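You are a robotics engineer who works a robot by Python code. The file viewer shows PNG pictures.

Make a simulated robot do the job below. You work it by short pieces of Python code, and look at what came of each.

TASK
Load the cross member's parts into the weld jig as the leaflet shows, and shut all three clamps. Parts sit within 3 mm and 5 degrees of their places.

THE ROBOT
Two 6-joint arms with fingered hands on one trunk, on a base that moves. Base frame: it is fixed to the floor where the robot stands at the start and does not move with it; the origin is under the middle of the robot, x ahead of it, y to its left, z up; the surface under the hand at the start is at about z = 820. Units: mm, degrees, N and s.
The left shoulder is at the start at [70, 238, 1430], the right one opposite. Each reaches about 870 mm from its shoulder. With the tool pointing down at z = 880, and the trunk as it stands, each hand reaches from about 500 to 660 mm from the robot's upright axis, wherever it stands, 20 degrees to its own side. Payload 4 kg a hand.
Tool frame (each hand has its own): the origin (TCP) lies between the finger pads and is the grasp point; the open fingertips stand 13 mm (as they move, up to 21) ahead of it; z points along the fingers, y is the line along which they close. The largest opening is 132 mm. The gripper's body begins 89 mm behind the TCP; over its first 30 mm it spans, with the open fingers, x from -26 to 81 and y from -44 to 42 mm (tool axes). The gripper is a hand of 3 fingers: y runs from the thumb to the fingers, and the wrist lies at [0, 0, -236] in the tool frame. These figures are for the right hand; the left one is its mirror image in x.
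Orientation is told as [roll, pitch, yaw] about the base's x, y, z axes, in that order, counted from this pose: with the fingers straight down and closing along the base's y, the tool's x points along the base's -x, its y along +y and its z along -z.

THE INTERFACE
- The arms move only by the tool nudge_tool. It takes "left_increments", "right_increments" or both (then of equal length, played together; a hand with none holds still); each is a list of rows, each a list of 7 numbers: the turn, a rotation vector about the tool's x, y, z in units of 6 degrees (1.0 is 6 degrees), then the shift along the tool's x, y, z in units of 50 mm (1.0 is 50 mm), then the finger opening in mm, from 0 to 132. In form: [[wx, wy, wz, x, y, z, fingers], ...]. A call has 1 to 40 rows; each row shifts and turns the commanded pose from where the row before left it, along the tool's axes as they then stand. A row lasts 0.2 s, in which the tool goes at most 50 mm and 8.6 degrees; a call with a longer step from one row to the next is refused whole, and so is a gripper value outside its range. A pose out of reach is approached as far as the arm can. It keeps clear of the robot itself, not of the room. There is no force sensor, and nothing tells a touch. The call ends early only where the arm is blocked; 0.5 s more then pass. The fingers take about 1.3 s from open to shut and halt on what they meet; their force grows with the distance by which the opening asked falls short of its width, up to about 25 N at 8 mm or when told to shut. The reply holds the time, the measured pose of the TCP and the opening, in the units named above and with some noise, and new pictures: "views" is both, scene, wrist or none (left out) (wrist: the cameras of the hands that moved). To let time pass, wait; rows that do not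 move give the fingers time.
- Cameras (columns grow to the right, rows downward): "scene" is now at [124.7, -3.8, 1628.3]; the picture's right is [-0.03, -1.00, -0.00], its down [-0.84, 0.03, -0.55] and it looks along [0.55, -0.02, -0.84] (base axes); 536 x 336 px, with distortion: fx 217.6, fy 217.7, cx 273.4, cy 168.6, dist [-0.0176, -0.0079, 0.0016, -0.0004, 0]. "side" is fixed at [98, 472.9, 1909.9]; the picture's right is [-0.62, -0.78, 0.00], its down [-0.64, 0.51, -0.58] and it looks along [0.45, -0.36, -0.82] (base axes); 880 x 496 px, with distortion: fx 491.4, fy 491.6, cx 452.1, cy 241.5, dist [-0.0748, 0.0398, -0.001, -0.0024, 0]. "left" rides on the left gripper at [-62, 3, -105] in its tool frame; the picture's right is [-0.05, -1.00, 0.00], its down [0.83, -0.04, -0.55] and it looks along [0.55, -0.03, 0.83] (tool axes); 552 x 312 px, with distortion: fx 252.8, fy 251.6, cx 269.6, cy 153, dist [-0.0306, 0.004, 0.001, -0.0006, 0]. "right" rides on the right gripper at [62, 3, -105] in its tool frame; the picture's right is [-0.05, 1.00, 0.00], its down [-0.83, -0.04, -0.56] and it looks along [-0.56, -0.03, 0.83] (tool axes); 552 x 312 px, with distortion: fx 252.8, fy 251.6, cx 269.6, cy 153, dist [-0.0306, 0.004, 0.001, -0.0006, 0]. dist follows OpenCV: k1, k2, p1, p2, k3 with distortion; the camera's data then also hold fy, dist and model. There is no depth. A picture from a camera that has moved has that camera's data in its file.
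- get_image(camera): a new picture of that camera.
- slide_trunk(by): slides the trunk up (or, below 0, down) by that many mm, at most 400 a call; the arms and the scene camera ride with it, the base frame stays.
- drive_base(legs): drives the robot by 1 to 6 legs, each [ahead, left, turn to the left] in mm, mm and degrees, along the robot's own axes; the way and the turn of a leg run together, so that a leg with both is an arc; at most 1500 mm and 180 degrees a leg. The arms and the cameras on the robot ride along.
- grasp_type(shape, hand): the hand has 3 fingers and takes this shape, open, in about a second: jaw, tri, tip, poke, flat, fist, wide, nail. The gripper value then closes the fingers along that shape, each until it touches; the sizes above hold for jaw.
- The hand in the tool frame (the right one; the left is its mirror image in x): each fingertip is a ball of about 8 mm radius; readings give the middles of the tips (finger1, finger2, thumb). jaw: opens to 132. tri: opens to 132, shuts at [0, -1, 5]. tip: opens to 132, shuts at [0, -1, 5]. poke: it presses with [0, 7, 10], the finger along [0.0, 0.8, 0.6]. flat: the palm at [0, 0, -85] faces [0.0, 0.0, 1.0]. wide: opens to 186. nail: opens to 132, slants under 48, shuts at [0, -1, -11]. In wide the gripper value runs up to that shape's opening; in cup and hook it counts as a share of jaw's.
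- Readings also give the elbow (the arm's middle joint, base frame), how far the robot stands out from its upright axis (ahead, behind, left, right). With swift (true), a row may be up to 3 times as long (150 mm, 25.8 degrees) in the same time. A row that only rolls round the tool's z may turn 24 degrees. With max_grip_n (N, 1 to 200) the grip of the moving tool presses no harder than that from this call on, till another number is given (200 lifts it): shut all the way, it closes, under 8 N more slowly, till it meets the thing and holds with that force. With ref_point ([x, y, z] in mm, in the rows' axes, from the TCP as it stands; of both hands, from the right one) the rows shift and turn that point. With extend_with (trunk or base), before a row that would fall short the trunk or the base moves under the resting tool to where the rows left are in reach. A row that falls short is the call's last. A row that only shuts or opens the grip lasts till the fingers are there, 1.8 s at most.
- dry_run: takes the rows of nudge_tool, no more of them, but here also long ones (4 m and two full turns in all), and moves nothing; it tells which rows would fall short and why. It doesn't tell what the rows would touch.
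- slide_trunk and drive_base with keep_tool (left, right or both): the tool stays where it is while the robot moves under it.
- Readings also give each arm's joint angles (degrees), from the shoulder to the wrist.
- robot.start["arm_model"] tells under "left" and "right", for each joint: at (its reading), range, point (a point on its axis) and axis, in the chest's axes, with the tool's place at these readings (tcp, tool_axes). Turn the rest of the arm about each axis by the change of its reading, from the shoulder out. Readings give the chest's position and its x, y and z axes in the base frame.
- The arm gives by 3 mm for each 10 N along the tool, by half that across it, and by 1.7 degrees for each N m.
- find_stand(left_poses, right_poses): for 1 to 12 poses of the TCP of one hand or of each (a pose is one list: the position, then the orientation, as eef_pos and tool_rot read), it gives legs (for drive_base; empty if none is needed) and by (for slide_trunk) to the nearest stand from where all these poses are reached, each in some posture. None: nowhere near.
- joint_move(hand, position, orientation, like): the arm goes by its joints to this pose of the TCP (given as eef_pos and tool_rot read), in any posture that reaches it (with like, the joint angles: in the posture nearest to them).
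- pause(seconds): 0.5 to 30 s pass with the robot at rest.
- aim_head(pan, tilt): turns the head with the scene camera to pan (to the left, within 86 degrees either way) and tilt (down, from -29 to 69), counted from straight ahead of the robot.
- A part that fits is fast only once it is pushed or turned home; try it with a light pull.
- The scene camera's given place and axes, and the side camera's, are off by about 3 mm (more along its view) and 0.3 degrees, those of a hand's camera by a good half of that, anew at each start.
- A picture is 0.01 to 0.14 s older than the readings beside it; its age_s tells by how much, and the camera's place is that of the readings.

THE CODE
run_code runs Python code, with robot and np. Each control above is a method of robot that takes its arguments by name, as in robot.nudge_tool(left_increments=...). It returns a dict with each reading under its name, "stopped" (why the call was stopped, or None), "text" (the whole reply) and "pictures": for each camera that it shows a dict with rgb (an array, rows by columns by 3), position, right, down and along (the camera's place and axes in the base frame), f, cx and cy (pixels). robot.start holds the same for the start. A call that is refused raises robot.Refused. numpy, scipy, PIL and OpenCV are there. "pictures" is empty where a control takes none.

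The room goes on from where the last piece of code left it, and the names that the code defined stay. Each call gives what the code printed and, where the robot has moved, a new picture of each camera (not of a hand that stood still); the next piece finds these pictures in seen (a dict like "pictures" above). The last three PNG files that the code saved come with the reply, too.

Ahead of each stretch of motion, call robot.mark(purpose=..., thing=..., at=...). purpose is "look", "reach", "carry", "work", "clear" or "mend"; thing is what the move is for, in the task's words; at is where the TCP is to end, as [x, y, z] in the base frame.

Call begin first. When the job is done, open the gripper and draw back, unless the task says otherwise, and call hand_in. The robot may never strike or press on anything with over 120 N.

Request:
begin()

```text
The code runs in /workdir/runs/start0.
clock: 0.0
left_eef_pos: [657.2, 237.9, 1019.5]
left_tool_rot: [0.1, 0.1, 0.1]
left_width: 131.8
left_shape: jaw
left_fingertips: [[-12.4, 74.4, 5.2], [11.9, 74.6, 4.3], [-0.1, -74.7, 4.2]]
left_joint angles: [50.6, 0.0, 0.0, 46.4, 0.0, -96.9, 90.0]
left_elbow: [336.9, 242.0, 1248.6]
right_eef_pos: [362.8, -370.9, 1142.1]
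right_tool_rot: [0.1, 0.1, 0.0]
right_width: 131.9
right_shape: jaw
right_fingertips: [[11.8, 74.2, 5.3], [-11.8, 74.0, 4.9], [-0.1, -75.5, 4.0]]
right_joint angles: [-18.1, 108.3, 0.0, 130.4, -88.5, 64.4, 133.0]
right_elbow: [128.6, -542.2, 1516.3]
trunk travel left (down, up): [-875.0, 65.0]
robot x, y, heading: [0.9, 0.6, -0.0]
stands out: [744.0, 235.0, 320.0, 622.0]
chest position: [3.8, -0.8, 1429.0]
chest axes: [[1.0, 0.0, -0.0027], [0.0, 1.0, 0.0009], [0.0027, -0.0009, 1.0]]
head pan, tilt: [-1.9, 56.8]
at 0 s; pictures: scene, right, left, side
```

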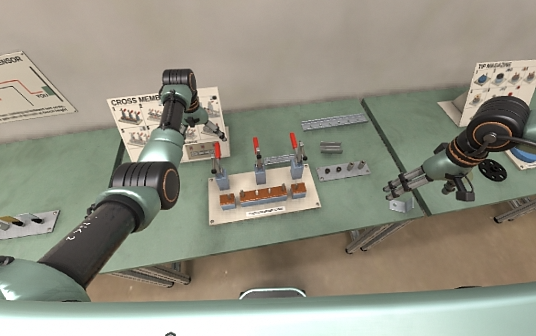

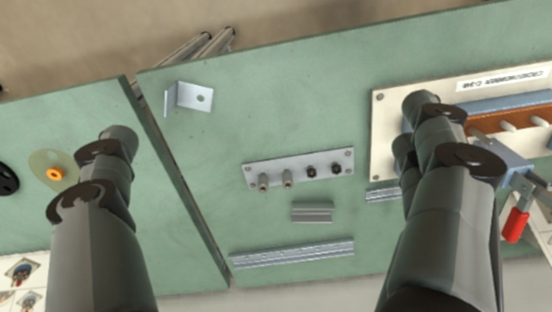

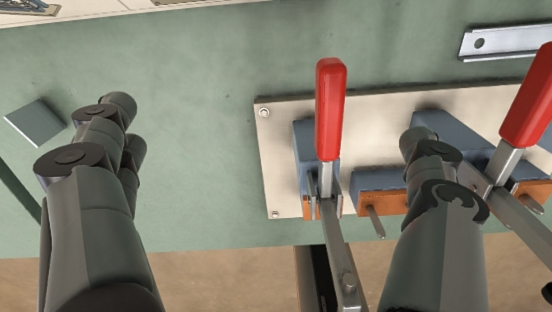

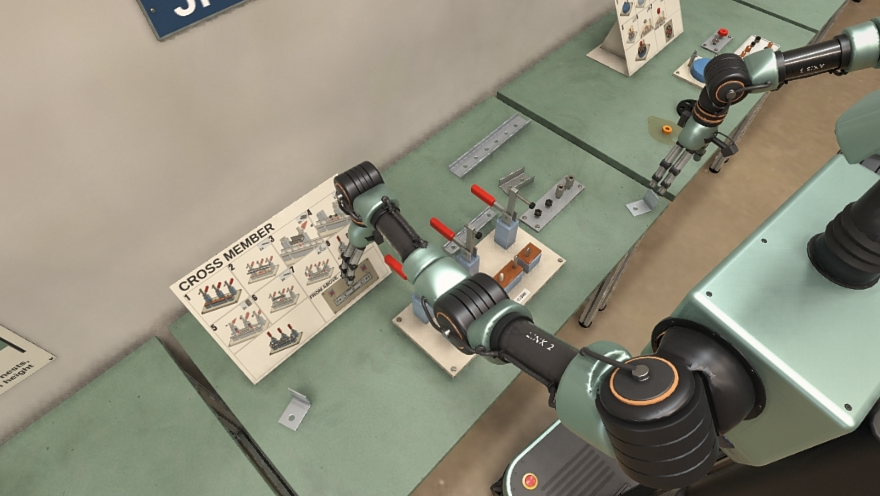

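```python
import cv2, os, json
from PIL import Image
print(robot.start.keys())
P=robot.start['pictures']
for k,v in P.items():
    print(k,{a:(b if a!='rgb' else b.shape) for a,b in v.items()})
print(robot.start['arm_model'])
def save(img,name,box=None,s=3):
    if isinstance(img,dict): img=img['rgb']
    if box: img=img[box[1]:box[3],box[0]:box[2]]
    im=cv2.resize(np.ascontiguousarray(img),None,fx=s,fy=s,interpolation=cv2.INTER_CUBIC)
    Image.fromarray(im).save(name)
save(P['side'],'a.png',(160,160,420,400),5)
save(P['scene'],'b.png',(90,70,450,250),4)
save(P['side'],'c.png',(380,90,700,390),4)
print(os.getcwd())
```

```text
dict_keys(['stopped', 'text', 'clock', 'left_eef_pos', 'left_tool_rot', 'left_width', 'left_shape', 'left_fingertips', 'left_joint angles', 'left_elbow', 'right_eef_pos', 'right_tool_rot', 'right_width', 'right_shape', 'right_fingertips', 'right_joint angles', 'right_elbow', 'trunk travel left (down, up)', 'robot x, y, heading', 'stands out', 'chest position', 'chest axes', 'head pan, tilt', 'pictures', 'arm_model'])
scene {'position': array([ 124.7,   -3.8, 1628.3]), 'right': array([-3.370e-02, -9.994e-01, -8.000e-04]), 'down': array([-0.8377,  0.0286, -0.5454]), 'along': array([ 0.5451, -0.0177, -0.8382]), 'f': 217.6, 'cx': 273.4, 'cy': 168.6, 'fy': 217.7, 'dist': array([-0.0176, -0.0079,  0.0016, -0.0004,  0.    ]), 'model': 'radial', 'age_s': 0.044, 'rgb': (336, 536, 3)}
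right {'position': array([ 301. , -366.4, 1247.7]), 'right': array([5.110e-02, 9.986e-01, 9.000e-04]), 'down': array([ 0.8311, -0.043 ,  0.5545]), 'along': array([ 0.5538, -0.0277, -0.8321]), 'f': 252.8, 'cx': 269.6, 'cy': 153.0, 'fy': 251.6, 'dist': array([-0.0306,  0.004 ,  0.001 , -0.0006,  0.    ]), 'model': 'radial', 'age_s': 0.021, 'rgb': (312, 552, 3)}
left {'position': array([ 718.4,  240.2, 1125.2]), 'right': array([ 0.0517, -0.9986, -0.001 ]), 'down': array([-0.8291, -0.0435,  0.5573]), 'along': array([-0.5565, -0.0279, -0.8303]), 'f': 252.8, 'cx': 269.6, 'cy': 153.0, 'fy': 251.6, 'dist': array([-0.0306,  0.004 ,  0.001 , -0.0006,  0.    ]), 'model': 'radial', 'age_s': 0.052, 'rgb': (312, 552, 3)}
side {'position': array([  98. ,  472.9, 1909.9]), 'right': array([-0.6226, -0.7825,  0.    ]), 'down': array([-0.6389,  0.5084, -0.5774]), 'along': array([ 0.4518, -0.3595, -0.8165]), 'f': 491.4, 'cx': 452.1, 'cy': 241.5, 'fy': 491.6, 'dist': array([-0.0748,  0.0398, -0.001 , -0.0024,  0.    ]), 'model': 'radial', 'age_s': 0.041, 'rgb': (496, 880, 3)}
{'left': {'at': [50.6, 0.0, 0.0, 46.4, 0.0, -96.89, 90.02], 'range': [[-66.0, 170.0], [-23.0, 147.0], [0.0, 0.0], [2.0, 144.0], [-164.0, 164.0], [-115.0, 115.0], [-172.0, 172.0]], 'point': [[66.1, 169.1, 0.5], [66.1, 238.9, 0.4], [140.5, 238.9, -60.4], [333.2, 238.8, -179.2], [437.1, 238.8, -196.3], [650.0, 238.8, -169.7], [650.2, 238.7, -224.7]], 'axis': [[0.0, -1.0, 0.0009], [0.6327, 0.0007, 0.7744], [0.0, 0.0, 0.0], [0.0, -1.0, 0.0009], [-0.9922, -0.0001, -0.1244], [0.0, -1.0, 0.0009], [-0.0045, 0.0009, 1.0]], 'slides': [False, False, False, False, False, False, False], 'tcp': [651.0, 238.6, -406.0], 'tool_axes': [[-1.0, -0.0003, -0.0045], [-0.0003, 1.0, -0.0009], [0.0045, -0.0009, -1.0]]}, 'right': {'at': [-18.15, 108.25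, 0.0, 130.38, -88.5, 64.45, 133.0], 'range': [[-66.0, 170.0], [-23.0, 147.0], [0.0, 0.0], [2.0, 144.0], [-164.0, 164.0], [-115.0, 115.0], [-172.0, 172.0]], 'point': [[66.1, -166.6, 0.8], [66.1, -236.4, 0.8], [75.4, -327.7, 29.6], [125.6, -540.7, 87.4], [213.0, -500.3, 44.9], [355.0, -368.4, -47.1], [355.2, -368.4, -102.1]], 'axis': [[0.0, -1.0, 0.0009], [-0.9511, 0.0003, 0.3089], [0.0, 0.0, 0.0], [0.2934, 0.314, 0.903], [0.6618, 0.6149, -0.4289], [-0.682, 0.7313, -0.0038], [0.0046, -0.0009, -1.0]], 'slides': [False, False, False, False, False, False, False], 'tcp': [356.0, -368.6, -283.5], 'tool_axes': [[-1.0, 0.0, -0.0046], [0.0, 1.0, -0.0009], [0.0046, -0.0009, -1.0]]}}
/workdir/runs/start0
at 0 s; pictures: a.png, b.png, c.png
```

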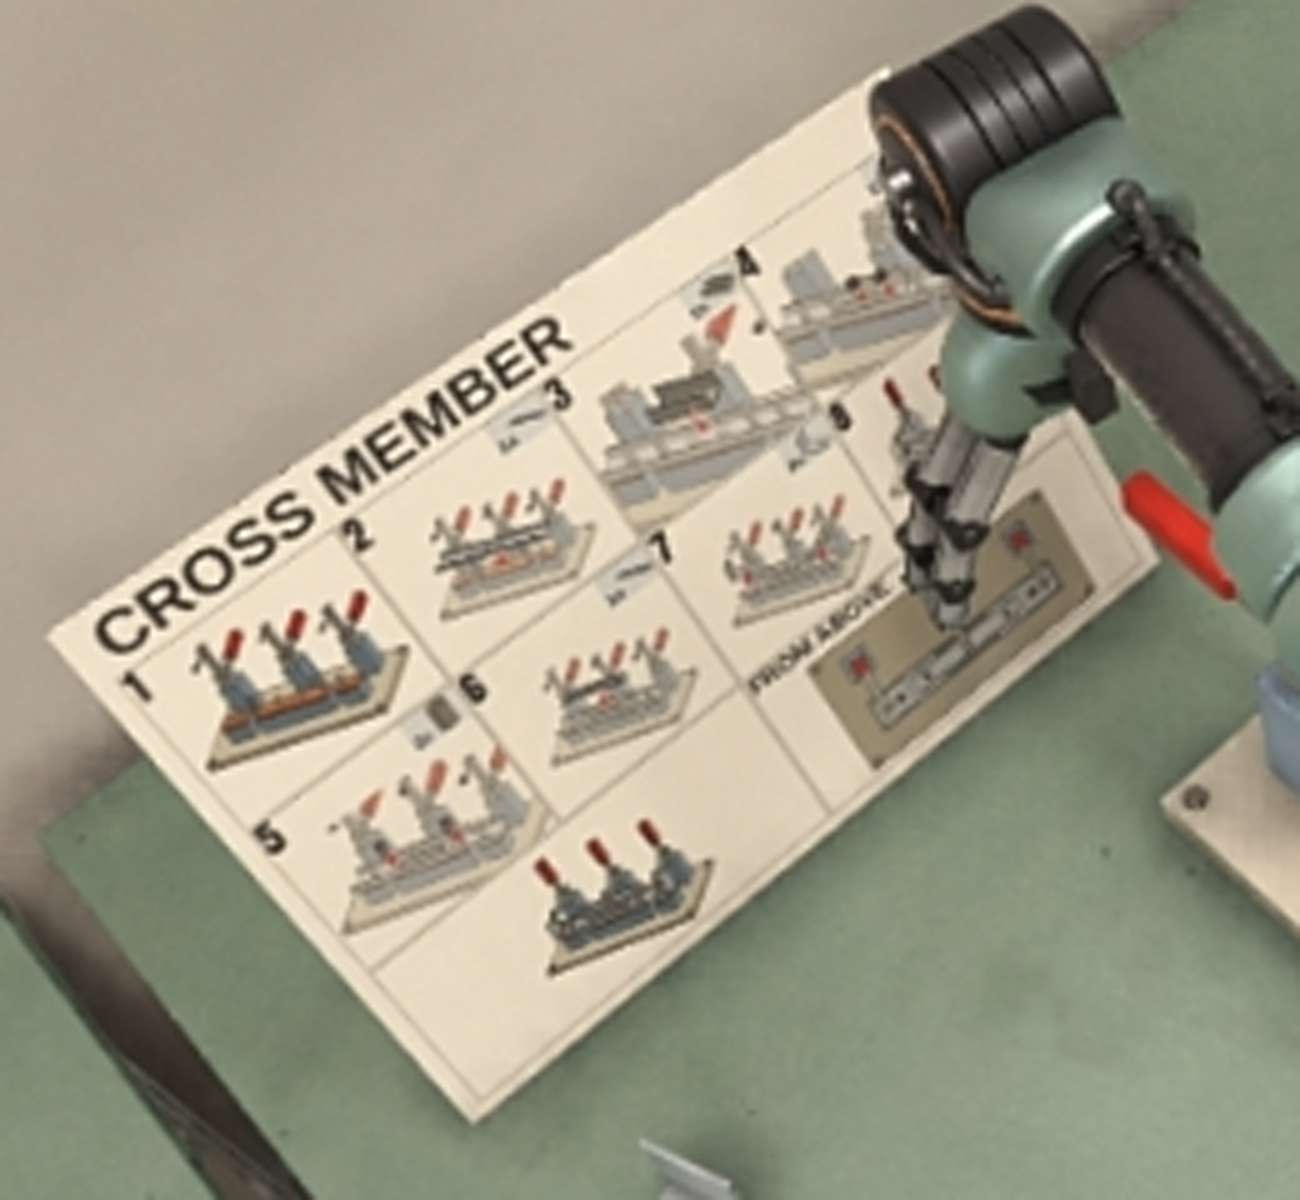

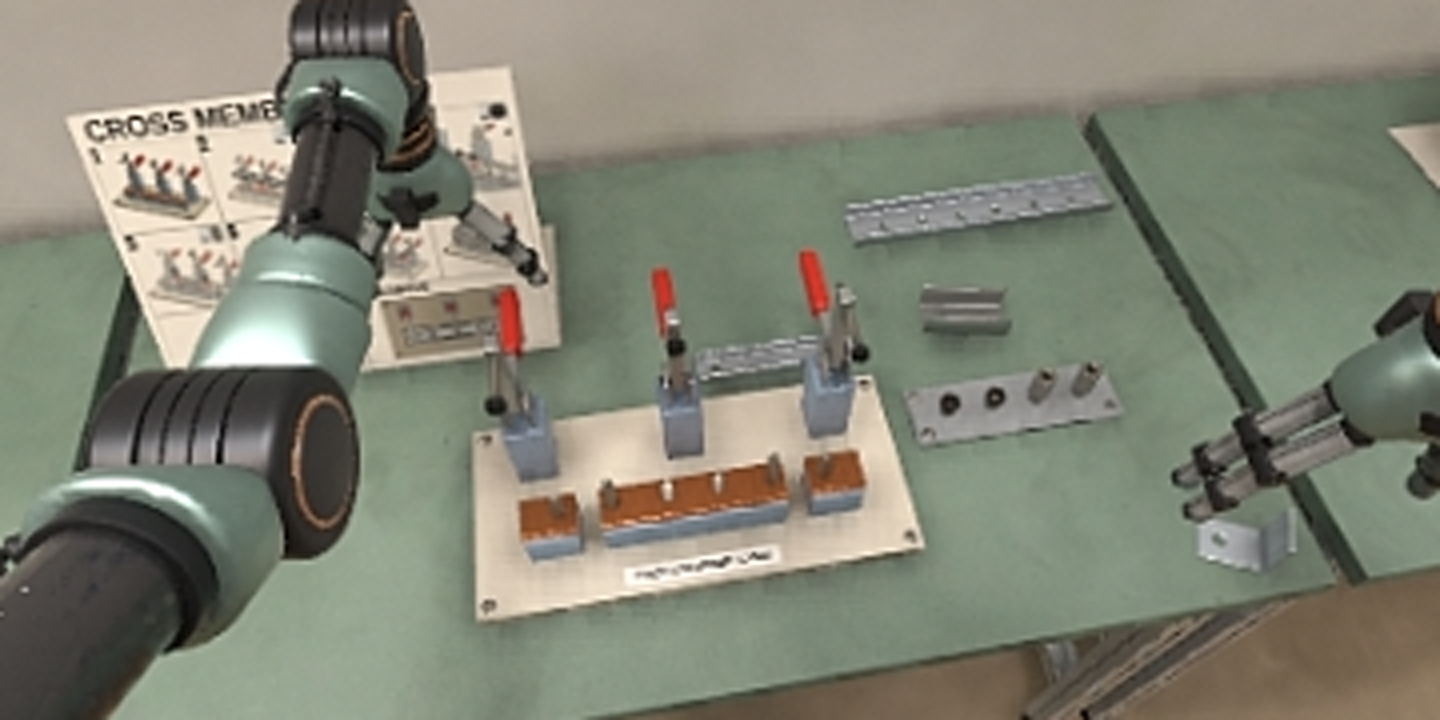

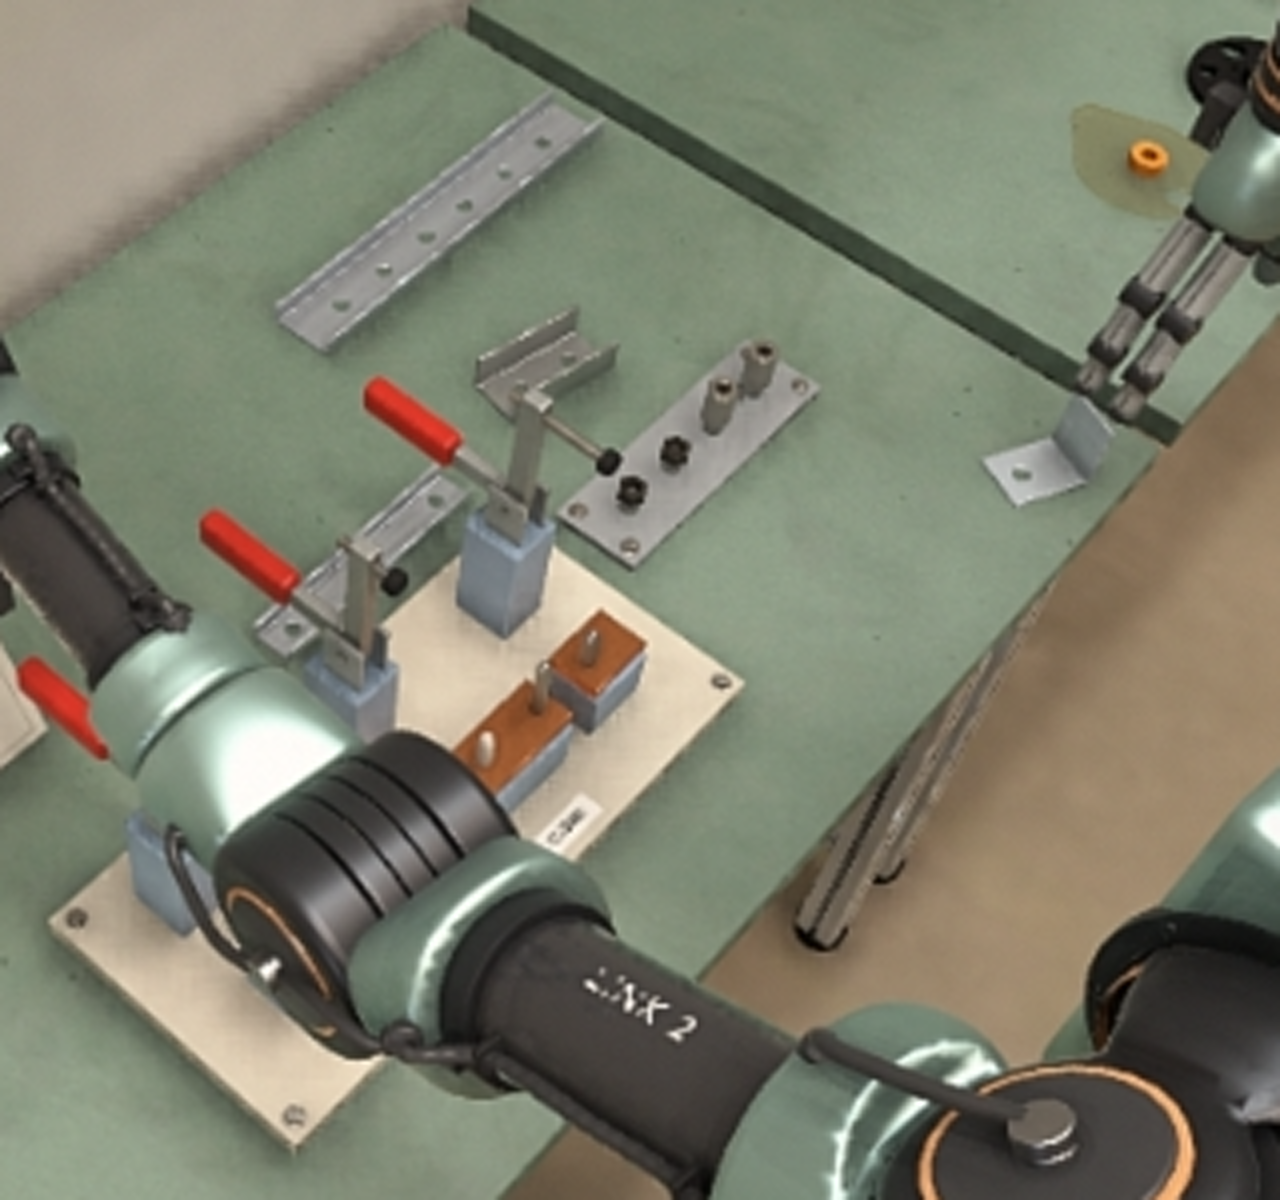

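```python
from scipy.spatial.transform import Rotation as Rot
from scipy.optimize import least_squares
def Kof(c): return np.array([[c['f'],0,c['cx']],[0,c.get('fy',c['f']),c['cy']],[0,0,1.]])
def Rof(c):
    R=np.array([c['right'],c['down'],c['along']],float)
    u,s,vt=np.linalg.svd(R); return u@vt
def proj(c,X):
    X=np.atleast_2d(np.array(X,float)); Y=(X-c['position'])@Rof(c).T
    x=Y[:,0]/Y[:,2]; y=Y[:,1]/Y[:,2]; k1,k2,p1,p2,k3=c['dist']; r2=x*x+y*y
    f=1+k1*r2+k2*r2*r2+k3*r2**3
    xd=x*f+2*p1*x*y+p2*(r2+2*x*x); yd=y*f+p1*(r2+2*y*y)+2*p2*x*y
    return np.c_[xd*c['f']+c['cx'],yd*c['fy']+c['cy']]
def ray(c,uv):
    uv=np.atleast_2d(np.array(uv,float))
    n=cv2.undistortPointsIter(uv.reshape(-1,1,2),Kof(c),np.array(c['dist'],float),None,None,(3,50,1e-10)).reshape(-1,2)
    d=np.c_[n,np.ones(len(n))]@Rof(c)
    return d/np.linalg.norm(d,axis=1)[:,None]
def onz(c,uv,z):
    d=ray(c,uv); t=(z-c['position'][2])/d[:,2]
    return c['position']+d*t[:,None]
def tri(obs):
    A=np.zeros((3,3));b=np.zeros(3)
    for c,uv in obs:
        d=ray(c,uv)[0];M=np.eye(3)-np.outer(d,d);A+=M;b+=M@c['position']
    X=np.linalg.solve(A,b)
    return X,[np.round(proj(c,X)[0]-uv,1) for c,uv in obs]
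def avg(cam,n=8):
    ims=[];pos=[]
    for i in range(n):
        r=robot.get_image(camera=cam); p=r['pictures'][cam]; ims.append(p['rgb'].astype(float)); pos.append(p)
    q=dict(p); q['rgb']=np.clip(np.mean(ims,0)+.5,0,255).astype(np.uint8)
    for k in ['position','right','down','along']: q[k]=np.mean([x[k] for x in pos],0)
    return q
np.set_printoptions(suppress=True,precision=1,linewidth=160)
S0={k:avg(k,6) for k in ['scene','side','left','right']}
def zoom(c,box,s,name,pts=None,grid=10):
    img=c['rgb'] if isinstance(c,dict) else c
    x0,y0,x1,y1=[int(v) for v in box]; x0=max(x0,0);y0=max(y0,0)
    im=cv2.resize(np.ascontiguousarray(img[y0:y1,x0:x1]),None,fx=s,fy=s,interpolation=cv2.INTER_CUBIC)
    if grid:
        for x in range((x0//grid+1)*grid,x1,grid):
            X=int((x-x0+.5)*s); cv2.line(im,(X,0),(X,8),(255,255,0),1)
            if x%(2*grid)==0: cv2.putText(im,str(x),(X-12,20),0,.4,(255,255,0),1)
        for y in range((y0//grid+1)*grid,y1,grid):
            Y=int((y-y0+.5)*s); cv2.line(im,(0,Y),(8,Y),(255,255,0),1)
            if y%(2*grid)==0: cv2.putText(im,str(y),(10,Y+4),0,.4,(255,255,0),1)
    if pts is not None:
        for p in pts: cv2.circle(im,(int((p[0]-x0+.5)*s),int((p[1]-y0+.5)*s)),2,(255,0,255),-1)
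    Image.fromarray(im).save(name)
    return im
src=np.float32([[170,287],[338,173],[392.5,272.5],[255,384.5]])
dst=np.float32([[0,0],[1500,0],[1500,1060],[0,1060]])
H=cv2.getPerspectiveTransform(src,dst)
Image.fromarray(cv2.warpPerspective(S0['side']['rgb'],H,(1500,1060),flags=cv2.INTER_LANCZOS4)).save('a.png')
zoom(S0['right'],(140,50,552,290),3.5,'b.png')
zoom(S0['left'],(0,0,552,312),2.6,'c.png')
```

```text
at 0 s; pictures: a.png, b.png, c.png
```

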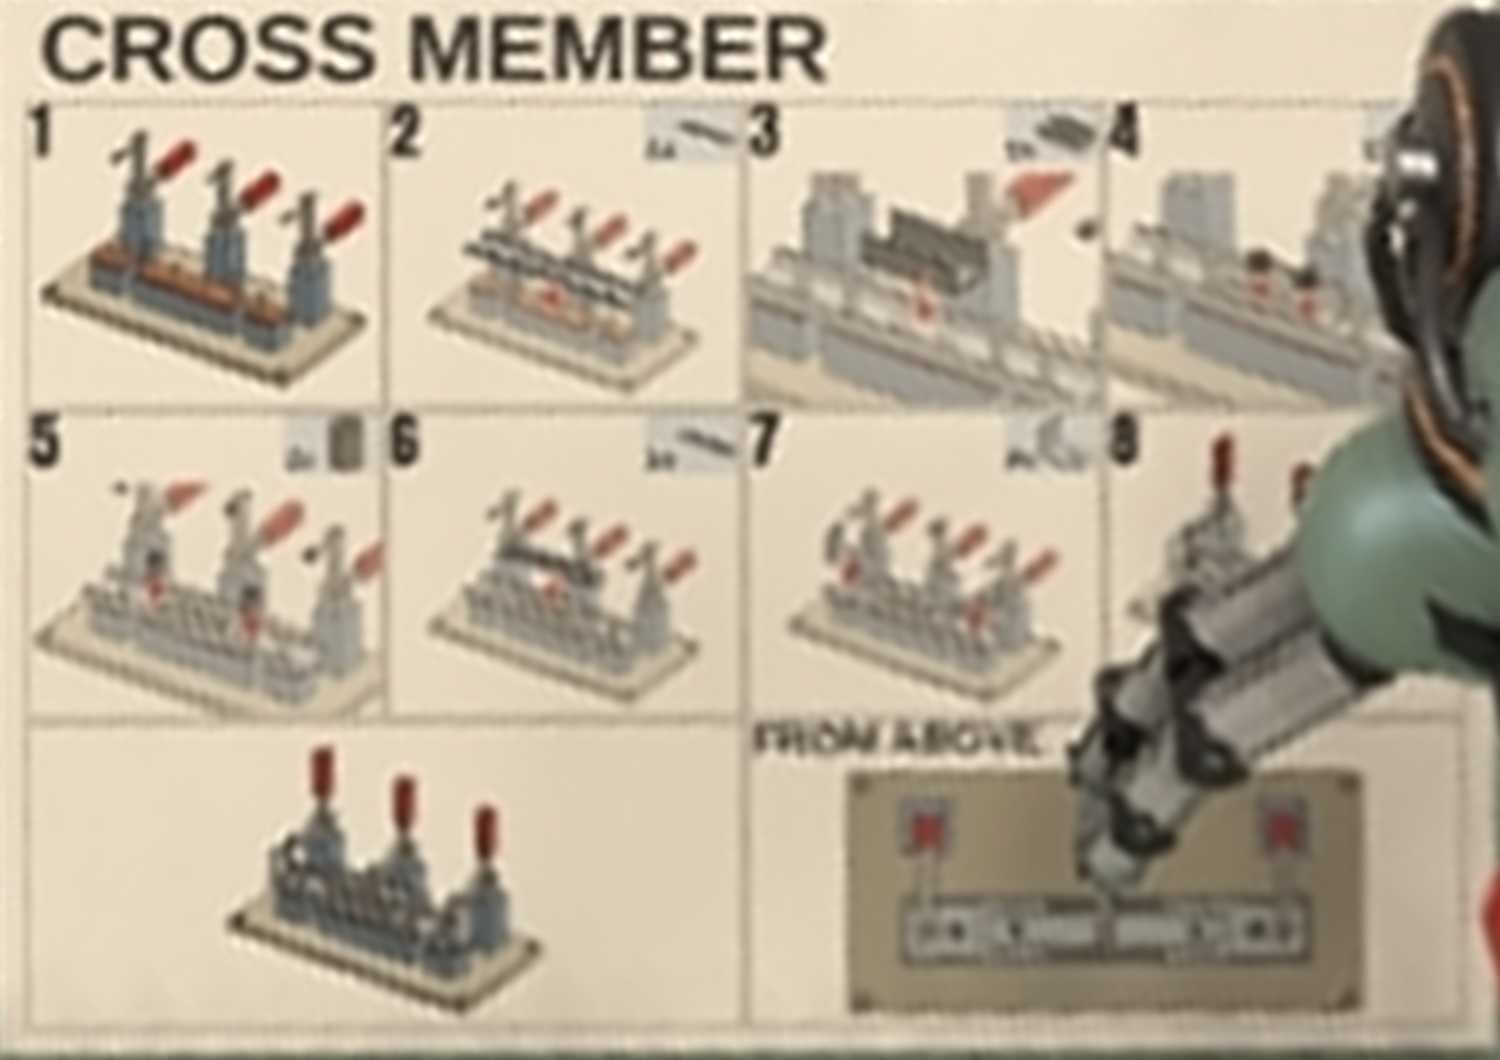

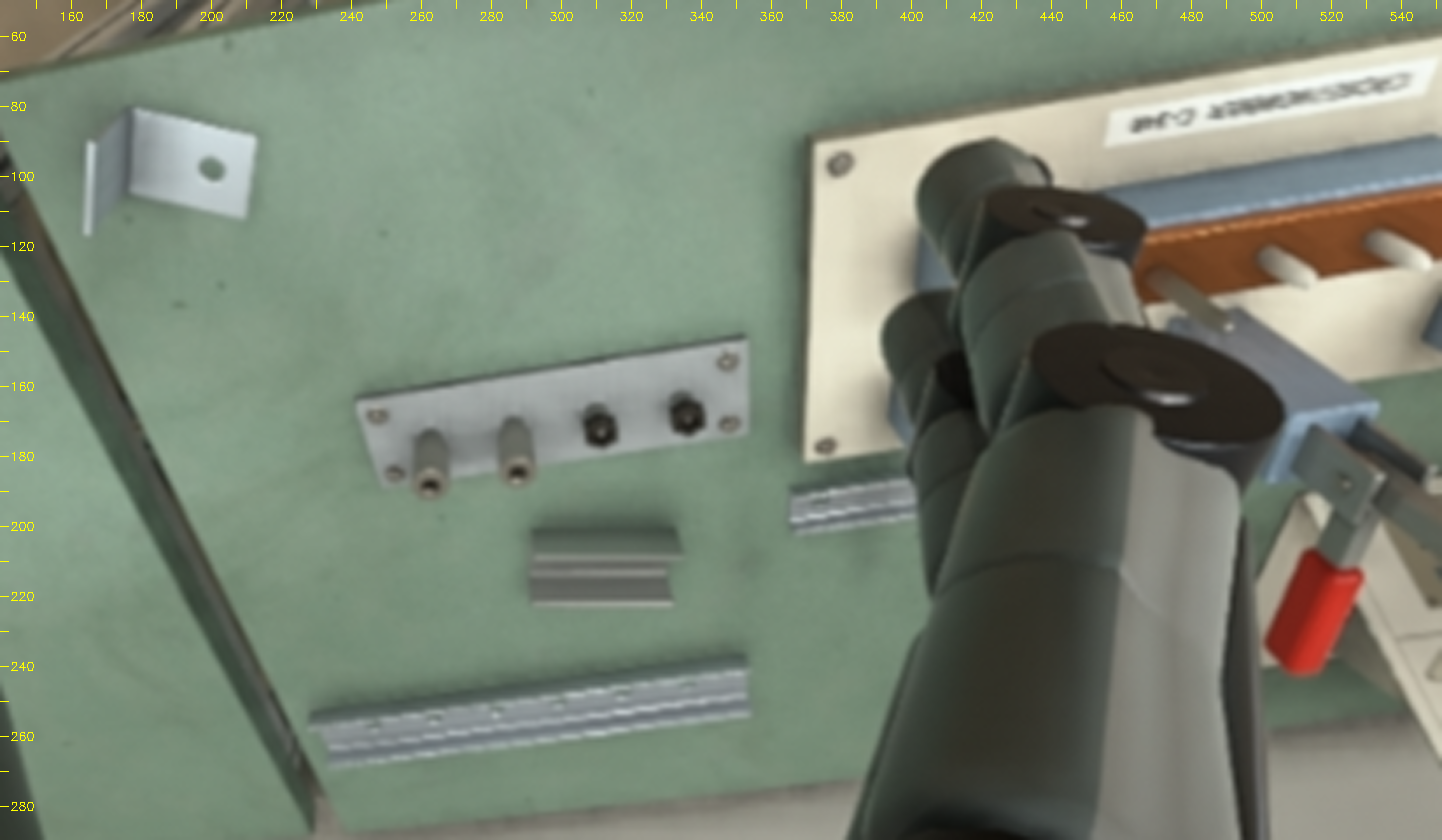

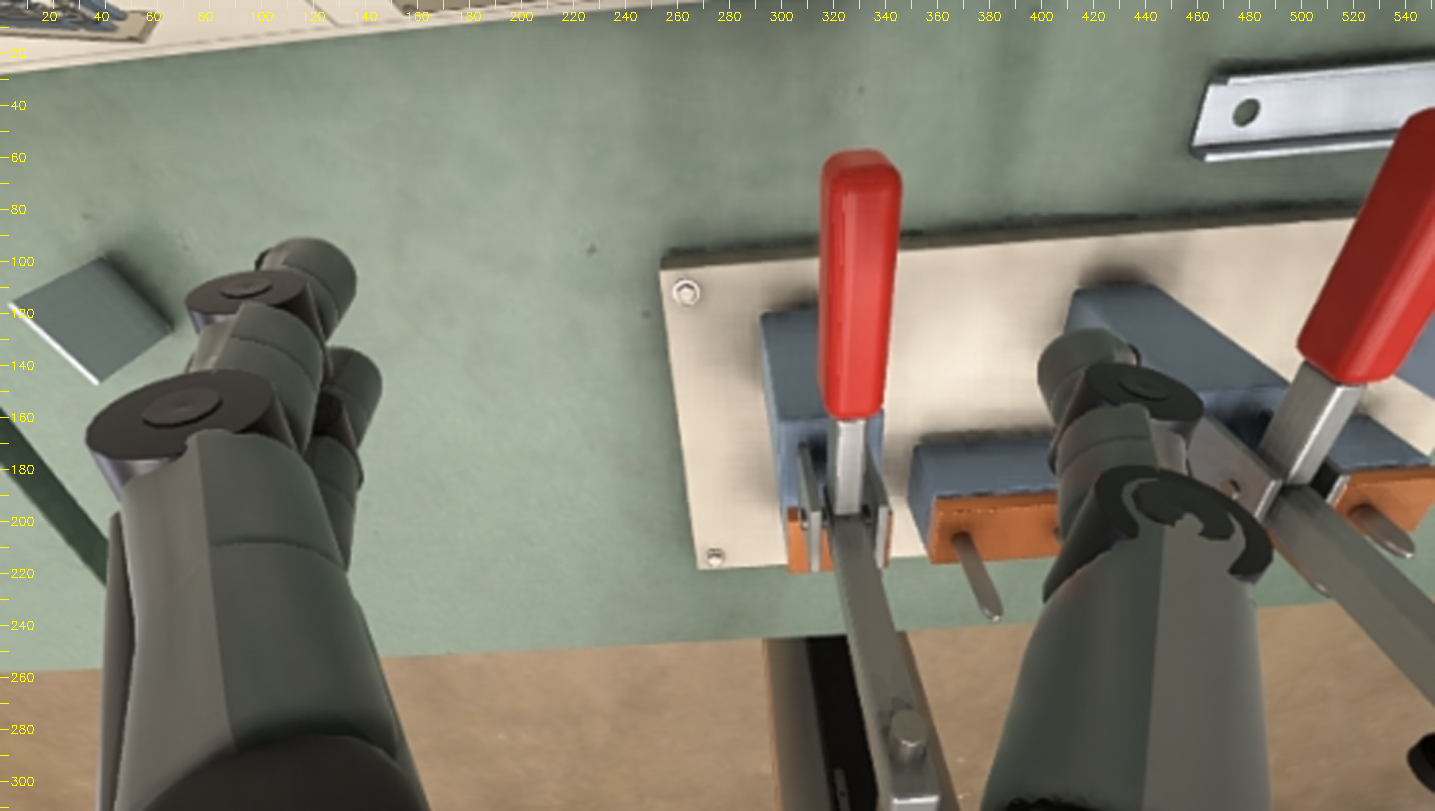

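```python
zoom(S0['scene'],(200,125,330,230),11,'a.png',grid=5)
zoom(S0['scene'],(290,100,430,220),10,'b.png',grid=5)
zoom(S0['side'],(430,100,600,290),7,'c.png',grid=5)
```

```text
at 0 s; pictures: a.png, b.png, c.png
```

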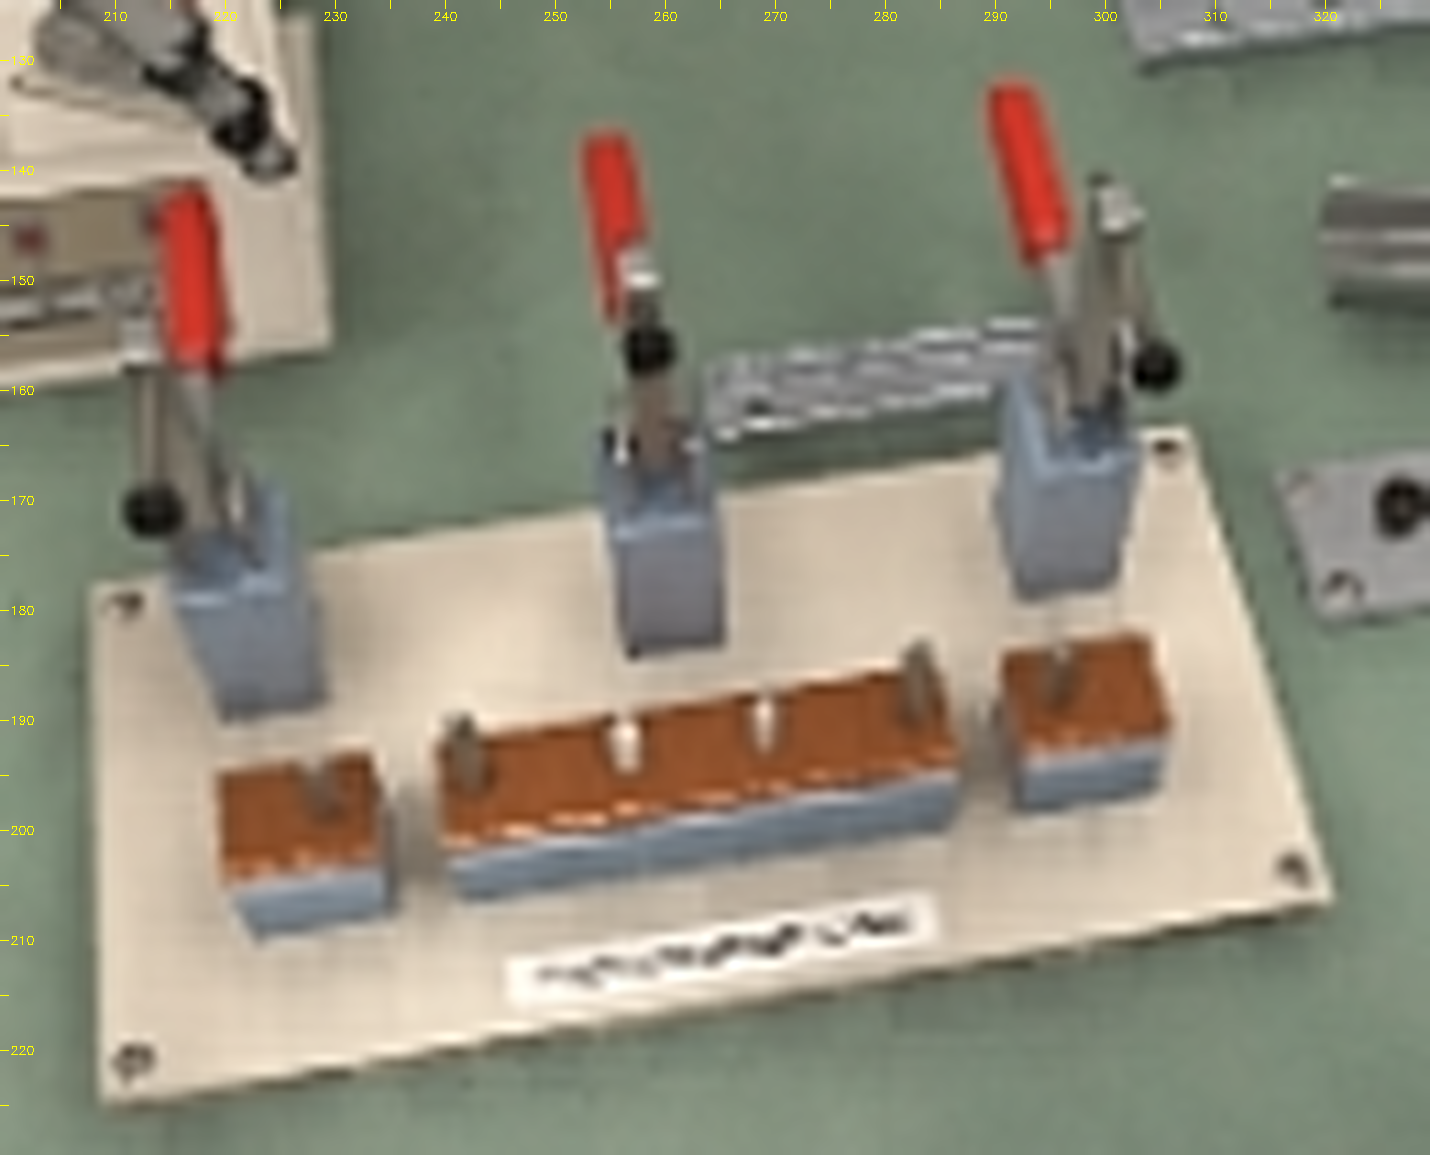

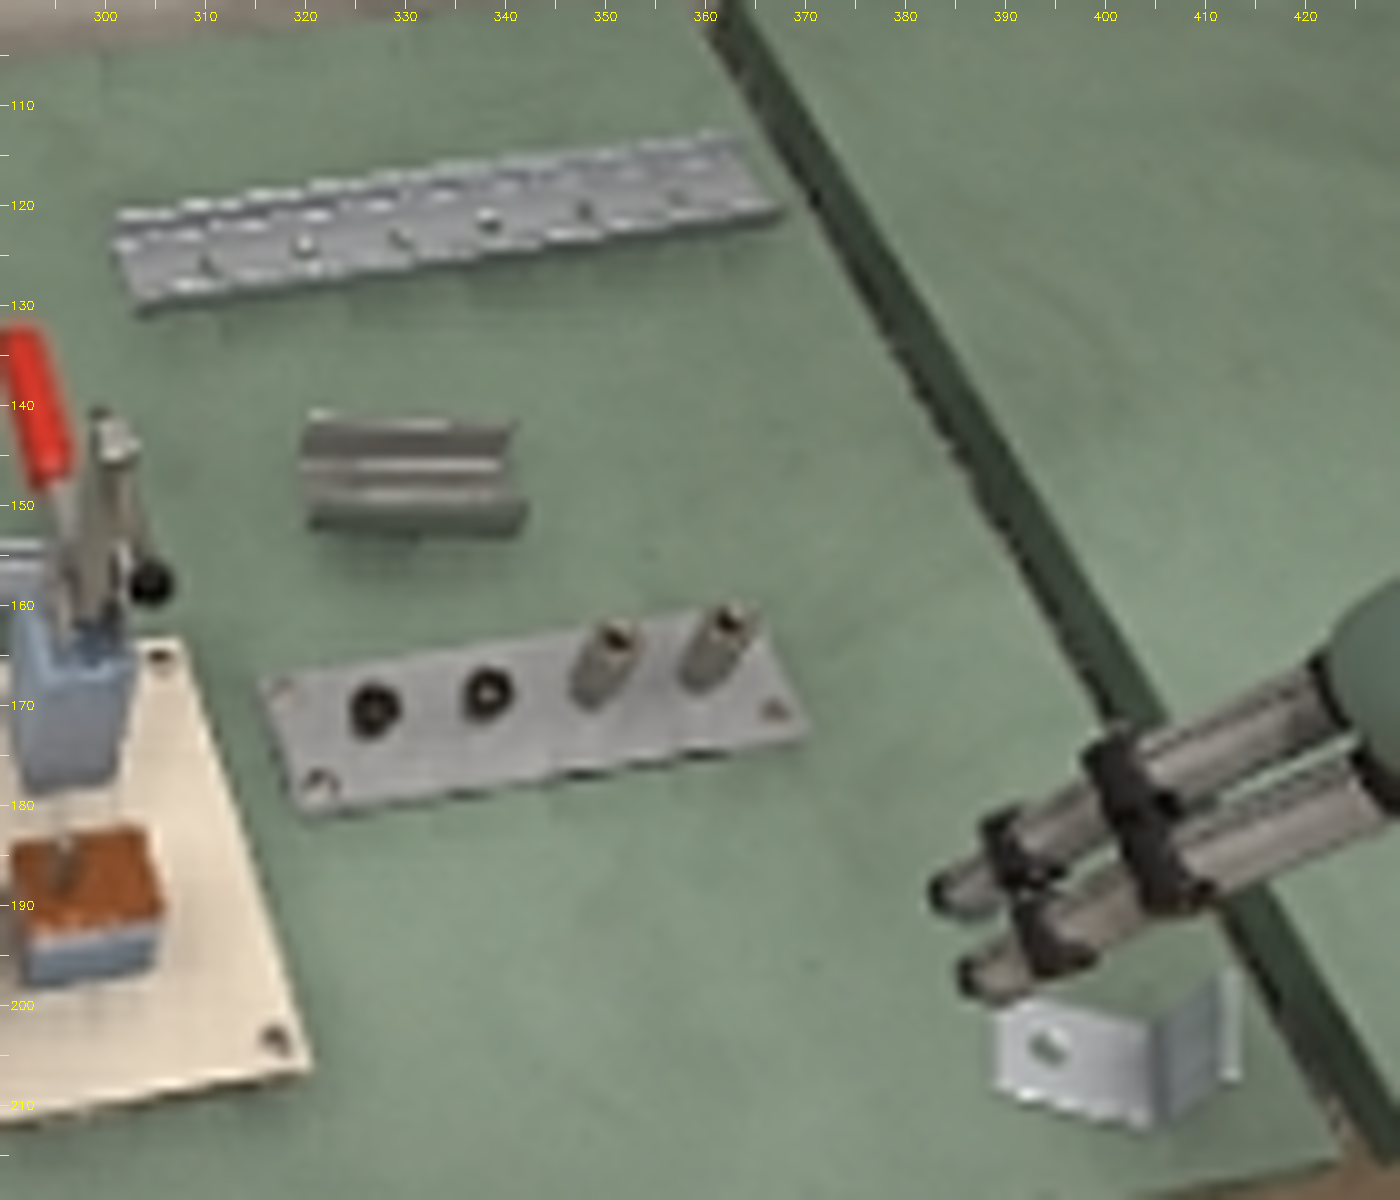

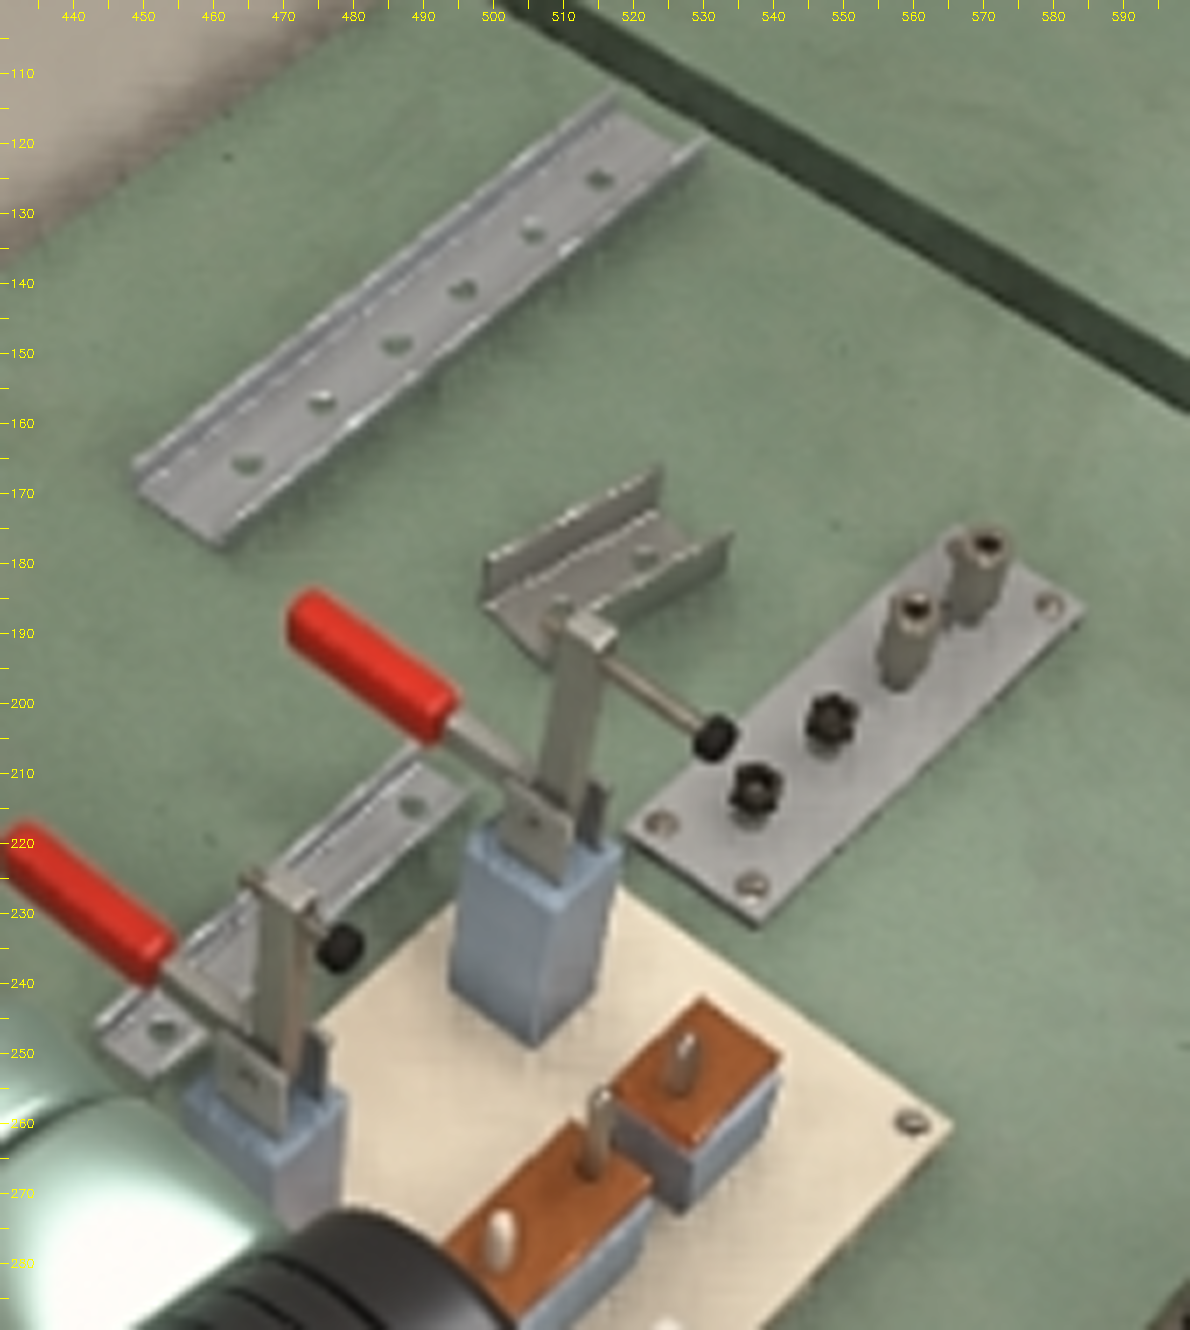

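```python
def zp(x0,y0,s): return lambda X,Y:np.array([x0+X/s-.5,y0+Y/s-.5])
a=zp(200,125,11);b=zp(290,100,10);c=zp(430,100,7);r=zp(140,50,3.5);l=zp(0,0,2.6);c0=zp(380,90,4)
sc,sd,rc,lc=S0['scene'],S0['side'],S0['right'],S0['left']
F={
'screwFR':[(sc,a(1292,868)),(sd,c(912,1123)),(rc,r(839,163))],
'screwBR':[(sc,a(1166,448)),(rc,r(824,446))],
'screwBL':[(sc,a(124,604)),(sd,c0(76,917)),(lc,l(686,292))],
'screwFL':[(sc,a(133,1060)),(sd,c0(294,1116)),(lc,l(715,557))],
'traysFL':[(sc,b(320,783)),(sd,c(751,886)),(rc,r(727,361))],
'traysBL':[(sc,b(282,686)),(sd,c(660,824)),(rc,r(729,424))],
'traysFR':[(sc,b(775,710)),(sd,c(1049,604)),(rc,r(377,415))],
'nut1':[(sc,b(376,707)),(sd,c(756,790)),(rc,r(687,416))],
'nut2':[(sc,b(489,692)),(sd,c(831,720)),(rc,r(600,429))],
'sl1':[(sc,b(617,640)),(sd,c(916,608)),(rc,r(518,471))],
'sl2':[(sc,b(730,624)),(sd,c(987,544)),(rc,r(430,485))],
'h1':[(sc,b(207,265)),(sd,c(247,465))],
'h6':[(sc,b(677,199)),(sd,c(599,179))],
'brRhole':[(sc,b(1047,1047)),(sd,c0(1021,473)),(rc,r(211,168))],
'pin6tip':[(sc,a(1062,648)),(sd,c(688,1035))],
'pin6base':[(sc,a(1057,703)),(sd,c(679,1086))],
'pin5tip':[(sc,a(921,645)),(sd,c(603,1090)),(rc,r(1228,325))],
'pin5base':[(sc,a(914,718)),(sd,c(591,1168)),(rc,r(1162,280))],
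'pin4tip':[(sc,a(765,700)),(sd,c(503,1213)),(rc,r(1311,281))],
'pin3tip':[(sc,a(624,720)),(rc,r(1427,263))],
'pin2tip':[(sc,a(461,717)),(lc,l(995,617))],
'pin2base':[(sc,a(470,787)),(lc,l(960,540))],
'strapL':[(sc,a(757,407)),(sd,c(163,1030)),(lc,l(1246,111))],
'hand3top':[(sc,a(1010,92)),(sd,c(303,605)),(rc,r(1293,655))],
'hand2top':[(sc,a(605,140)),(sd,c(15,838))],
'hand1top':[(sc,a(183,190)),(lc,l(860,165)),(sd,c0(30,672))],
'pad3':[(sc,a(1155,367)),(sd,c(714,739))],
'pad2':[(sc,a(650,347)),(sd,c(340,948))],
'arm3top':[(sc,a(1118,208)),(sd,c(590,632))],
'piv3':[(sd,c(533,822)),(rc,r(1346,483))],
}
for k,o in F.items():
    X,e=tri(o);print(k,X,e)
for k,uv in {'h1':(247,465),'h2':(321,401),'h3':(396,345),'h4':(463,290),'h5':(532,233),'h6':(599,179),'sL':(163,1030),'sR':(412,805),'uR':(644,556)}.items():
    print(k,onz(sd,c(*uv),822))
for uv in [(170,287),(338,173),(392.5,272.5),(255,384.5)]: print(onz(sd,uv,820))
print(tri([(sd,(170,287)),(sc,(106.5,99))]),tri([(sd,(338,173)),(sc,(217.5,87))]),tri([(sd,(392.5,272.5)),(sc,(229.7,156.3))]))
print(onz(sd,(293,417),822))
```

```text
screwFR [ 470.  -185.7  834.2] [array([-0.2,  0.4]), array([0.4, 0.1]), array([-0.3,  1.3])]
screwBR [ 650.5 -161.4  835.4] [array([-0.1,  0.5]), array([-0.2,  1.1])]
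screwBL [590.2 243.  843.6] [array([-0.1,  0. ]), array([ 0.8, -0.4]), array([-1.3, -0.6])]
screwFL [411.8 218.2 842.4] [array([-0. , -0.1]), array([ 0.8, -0.3]), array([-0.9, -0.3])]
traysFL [ 593.4 -224.   822.3] [array([-0.4,  0.3]), array([ 0.5, -0. ]), array([-0.5,  0.9])]
traysBL [ 640.8 -216.3  822.4] [array([-0. ,  0.8]), array([-0.2, -0.3]), array([-0. ,  1.1])]
traysFR [ 624.2 -431.3  819.8] [array([-0.5,  0.5]), array([ 0.3, -0.3]), array([-0.5,  0.9])]
nut1 [ 619.5 -248.7  839.5] [array([-0.6,  0.4]), array([ 0.4, -0.2]), array([-0.5,  0.9])]
nut2 [ 626.7 -299.   838.7] [array([-0.7,  0.3]), array([ 0.5, -0.2]), array([-0.6,  0.8])]
sl1 [ 633.8 -348.8  865.5] [array([-0.6,  0.4]), array([ 0.4, -0.1]), array([-0.7,  0.9])]
sl2 [ 641.5 -399.4  864.4] [array([-0.8,  0.3]), array([ 0.5, -0.4]), array([-0.7,  0.5])]
h1 [ 901.7 -216.1  818.1] [array([-0.2,  0.4]), array([-0.1, -0.7])]
h6 [ 949.9 -472.9  808.9] [array([-0.3,  0.5]), array([ 0. , -0.9])]
brRhole [ 465.5 -502.3  813.2] [array([-0.8,  0.2]), array([0.9, 0.2]), array([-0.7,  1.5])]
pin6tip [ 519.8 -101.4  913.4] [array([-0. ,  0.2]), array([-0.1, -0.2])]
pin6base [ 518.9 -102.9  878.1] [array([ 0. , -0.2]), array([0.1, 0.3])]
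pin5tip [509.3 -50.3 936. ] [array([-0.5,  0.3]), array([0.7, 0.3]), array([-0.9,  1.9])]
pin5base [508.  -49.2 891.4] [array([-0.5, -0.2]), array([ 0.6, -0.2]), array([-0.6, -0.3])]
pin4tip [502.2   0.3 914.6] [array([-0. ,  0.3]), array([0.5, 0.8]), array([-0.4,  2. ])]
pin3tip [494.   47.3 915.9] [array([-0. ,  0.7]), array([-0.2,  1.6])]
pin2tip [486.2  98.7 940.9] [array([-0.2,  0.1]), array([ 0.7, -0.1])]
pin2base [484.9 100.2 893.8] [array([ 0.2, -0.1]), array([-0.5,  0.1])]
strapL [682.6   3.3 827.2] [array([-0.5,  0.4]), array([ 0.6, -0.3]), array([ 1.6, -1.5])]
hand3top [ 643.8  -55.5 1040.4] [array([-8.2,  3.4]), array([10.8,  6.2]), array([-11.8,  24.8])]
hand2top [705.7  53.5 965.7] [array([-0.2,  0.5]), array([-0.2, -0.8])]
hand1top [680.9 202.5 970.3] [array([-0.,  1.]), array([-0.8,  1.1]), array([-0.8, -1.8])]
pad3 [ 550.9 -122.5 1032.2] [array([-0.1,  0.3]), array([-0.1, -0.4])]
pad2 [ 560.6   32.1 1036.6] [array([-0.1,  0.3]), array([-0.1, -0.4])]
arm3top [ 605.5 -115.5 1042.2] [array([-0.1,  0.3]), array([-0.1, -0.5])]
piv3 [ 547.6  -50.  1017.8] [array([3.1, 7.9]), array([-2.2, 14.6])]
h1 [[ 896.5 -212.   822. ]]
h2 [[ 906.3 -262.4  822. ]]
h3 [[ 912.3 -311.5  822. ]]
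h4 [[ 920.2 -358.7  822. ]]
h5 [[ 928.9 -409.   822. ]]
h6 [[ 936.8 -458.7  822. ]]
sL [[685.6   3.  822. ]]
sR [[ 709.3 -144.3  822. ]]
uR [[ 749.9 -311.1  822. ]]
[[1042.6  655.2  820. ]]
[[1114.4  105.1  820. ]]
[[720.3 175.9 820. ]]
[[667.9 593.2 820. ]]
(array([ 811.1,  609.6, 1090. ]), [array([-0.2, -1. ]), array([-0.1,  0.5])]) (array([ 869.3,  193.5, 1085.1]), [array([-0.1, -0.7]), array([-0.1,  0.4])]) (array([718.6, 176.9, 826. ]), [array([-0.2, -0.6]), array([-0.1,  0.3])])
[[548.1 559.4 822. ]]
at 0 s; pictures: none, as the robot has not moved
```

```python
zoom(S0['side'],(440,130,880,496),3,'a.png')
zoom(S0['scene'],(0,0,536,336),2.7,'b.png')
print('edge',onz(sc,[(100,274),(236,250),(422,215)],820))
print(tri([(sd,(672,199)),(sc,(423,215))]))
AM=robot.start['arm_model']
R0=np.array([[-1,0,0],[0,1,0],[0,0,-1.]])
def rpy2R(rpy): return Rot.from_euler('xyz',rpy,degrees=True).as_matrix()@R0
def R2rpy(R): return Rot.from_matrix(R@R0.T).as_euler('xyz',degrees=True)
def fk(hand,q):
    m=AM[hand];R=np.eye(3);t=np.zeros(3);pts=[]
    for i in range(7):
        ax=np.array(m['axis'][i]);p=np.array(m['point'][i])
        pts.append(R@p+t)
        if i==2: continue
        Ri=Rot.from_rotvec(ax/np.linalg.norm(ax)*np.radians(q[i]-m['at'][i])).as_matrix()
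        t=R@(p-Ri@p)+t;R=R@Ri
    return R@np.array(m['tcp'])+t,R@np.array(m['tool_axes']).T,np.array(pts)
for yaw in (98,-82):
  print(robot.find_stand(right_poses=[[917,-335,830,0,0,yaw]])['text'])
  print(robot.find_stand(right_poses=[[917,-335,830,0,0,yaw],[498,24,900,0,0,yaw],[745,-287,840,0,0,yaw]])['text'])
```

```text
edge [[ 241.5  587.2  820. ]
 [ 308.7  124.2  820. ]
 [ 413.9 -597.5  820. ]]
(array([ 409.2, -588.6,  839.2]), [array([0.3, 0.7]), array([ 0.1, -0.6])])
legs: [[375.0, -150.0, 0.0]]
by: -200.0
legs: None
by: None
legs: [[375.0, -150.0, 0.0]]
by: -200.0
legs: None
by: None
at 0 s; pictures: scene, side, a.png, b.png
```

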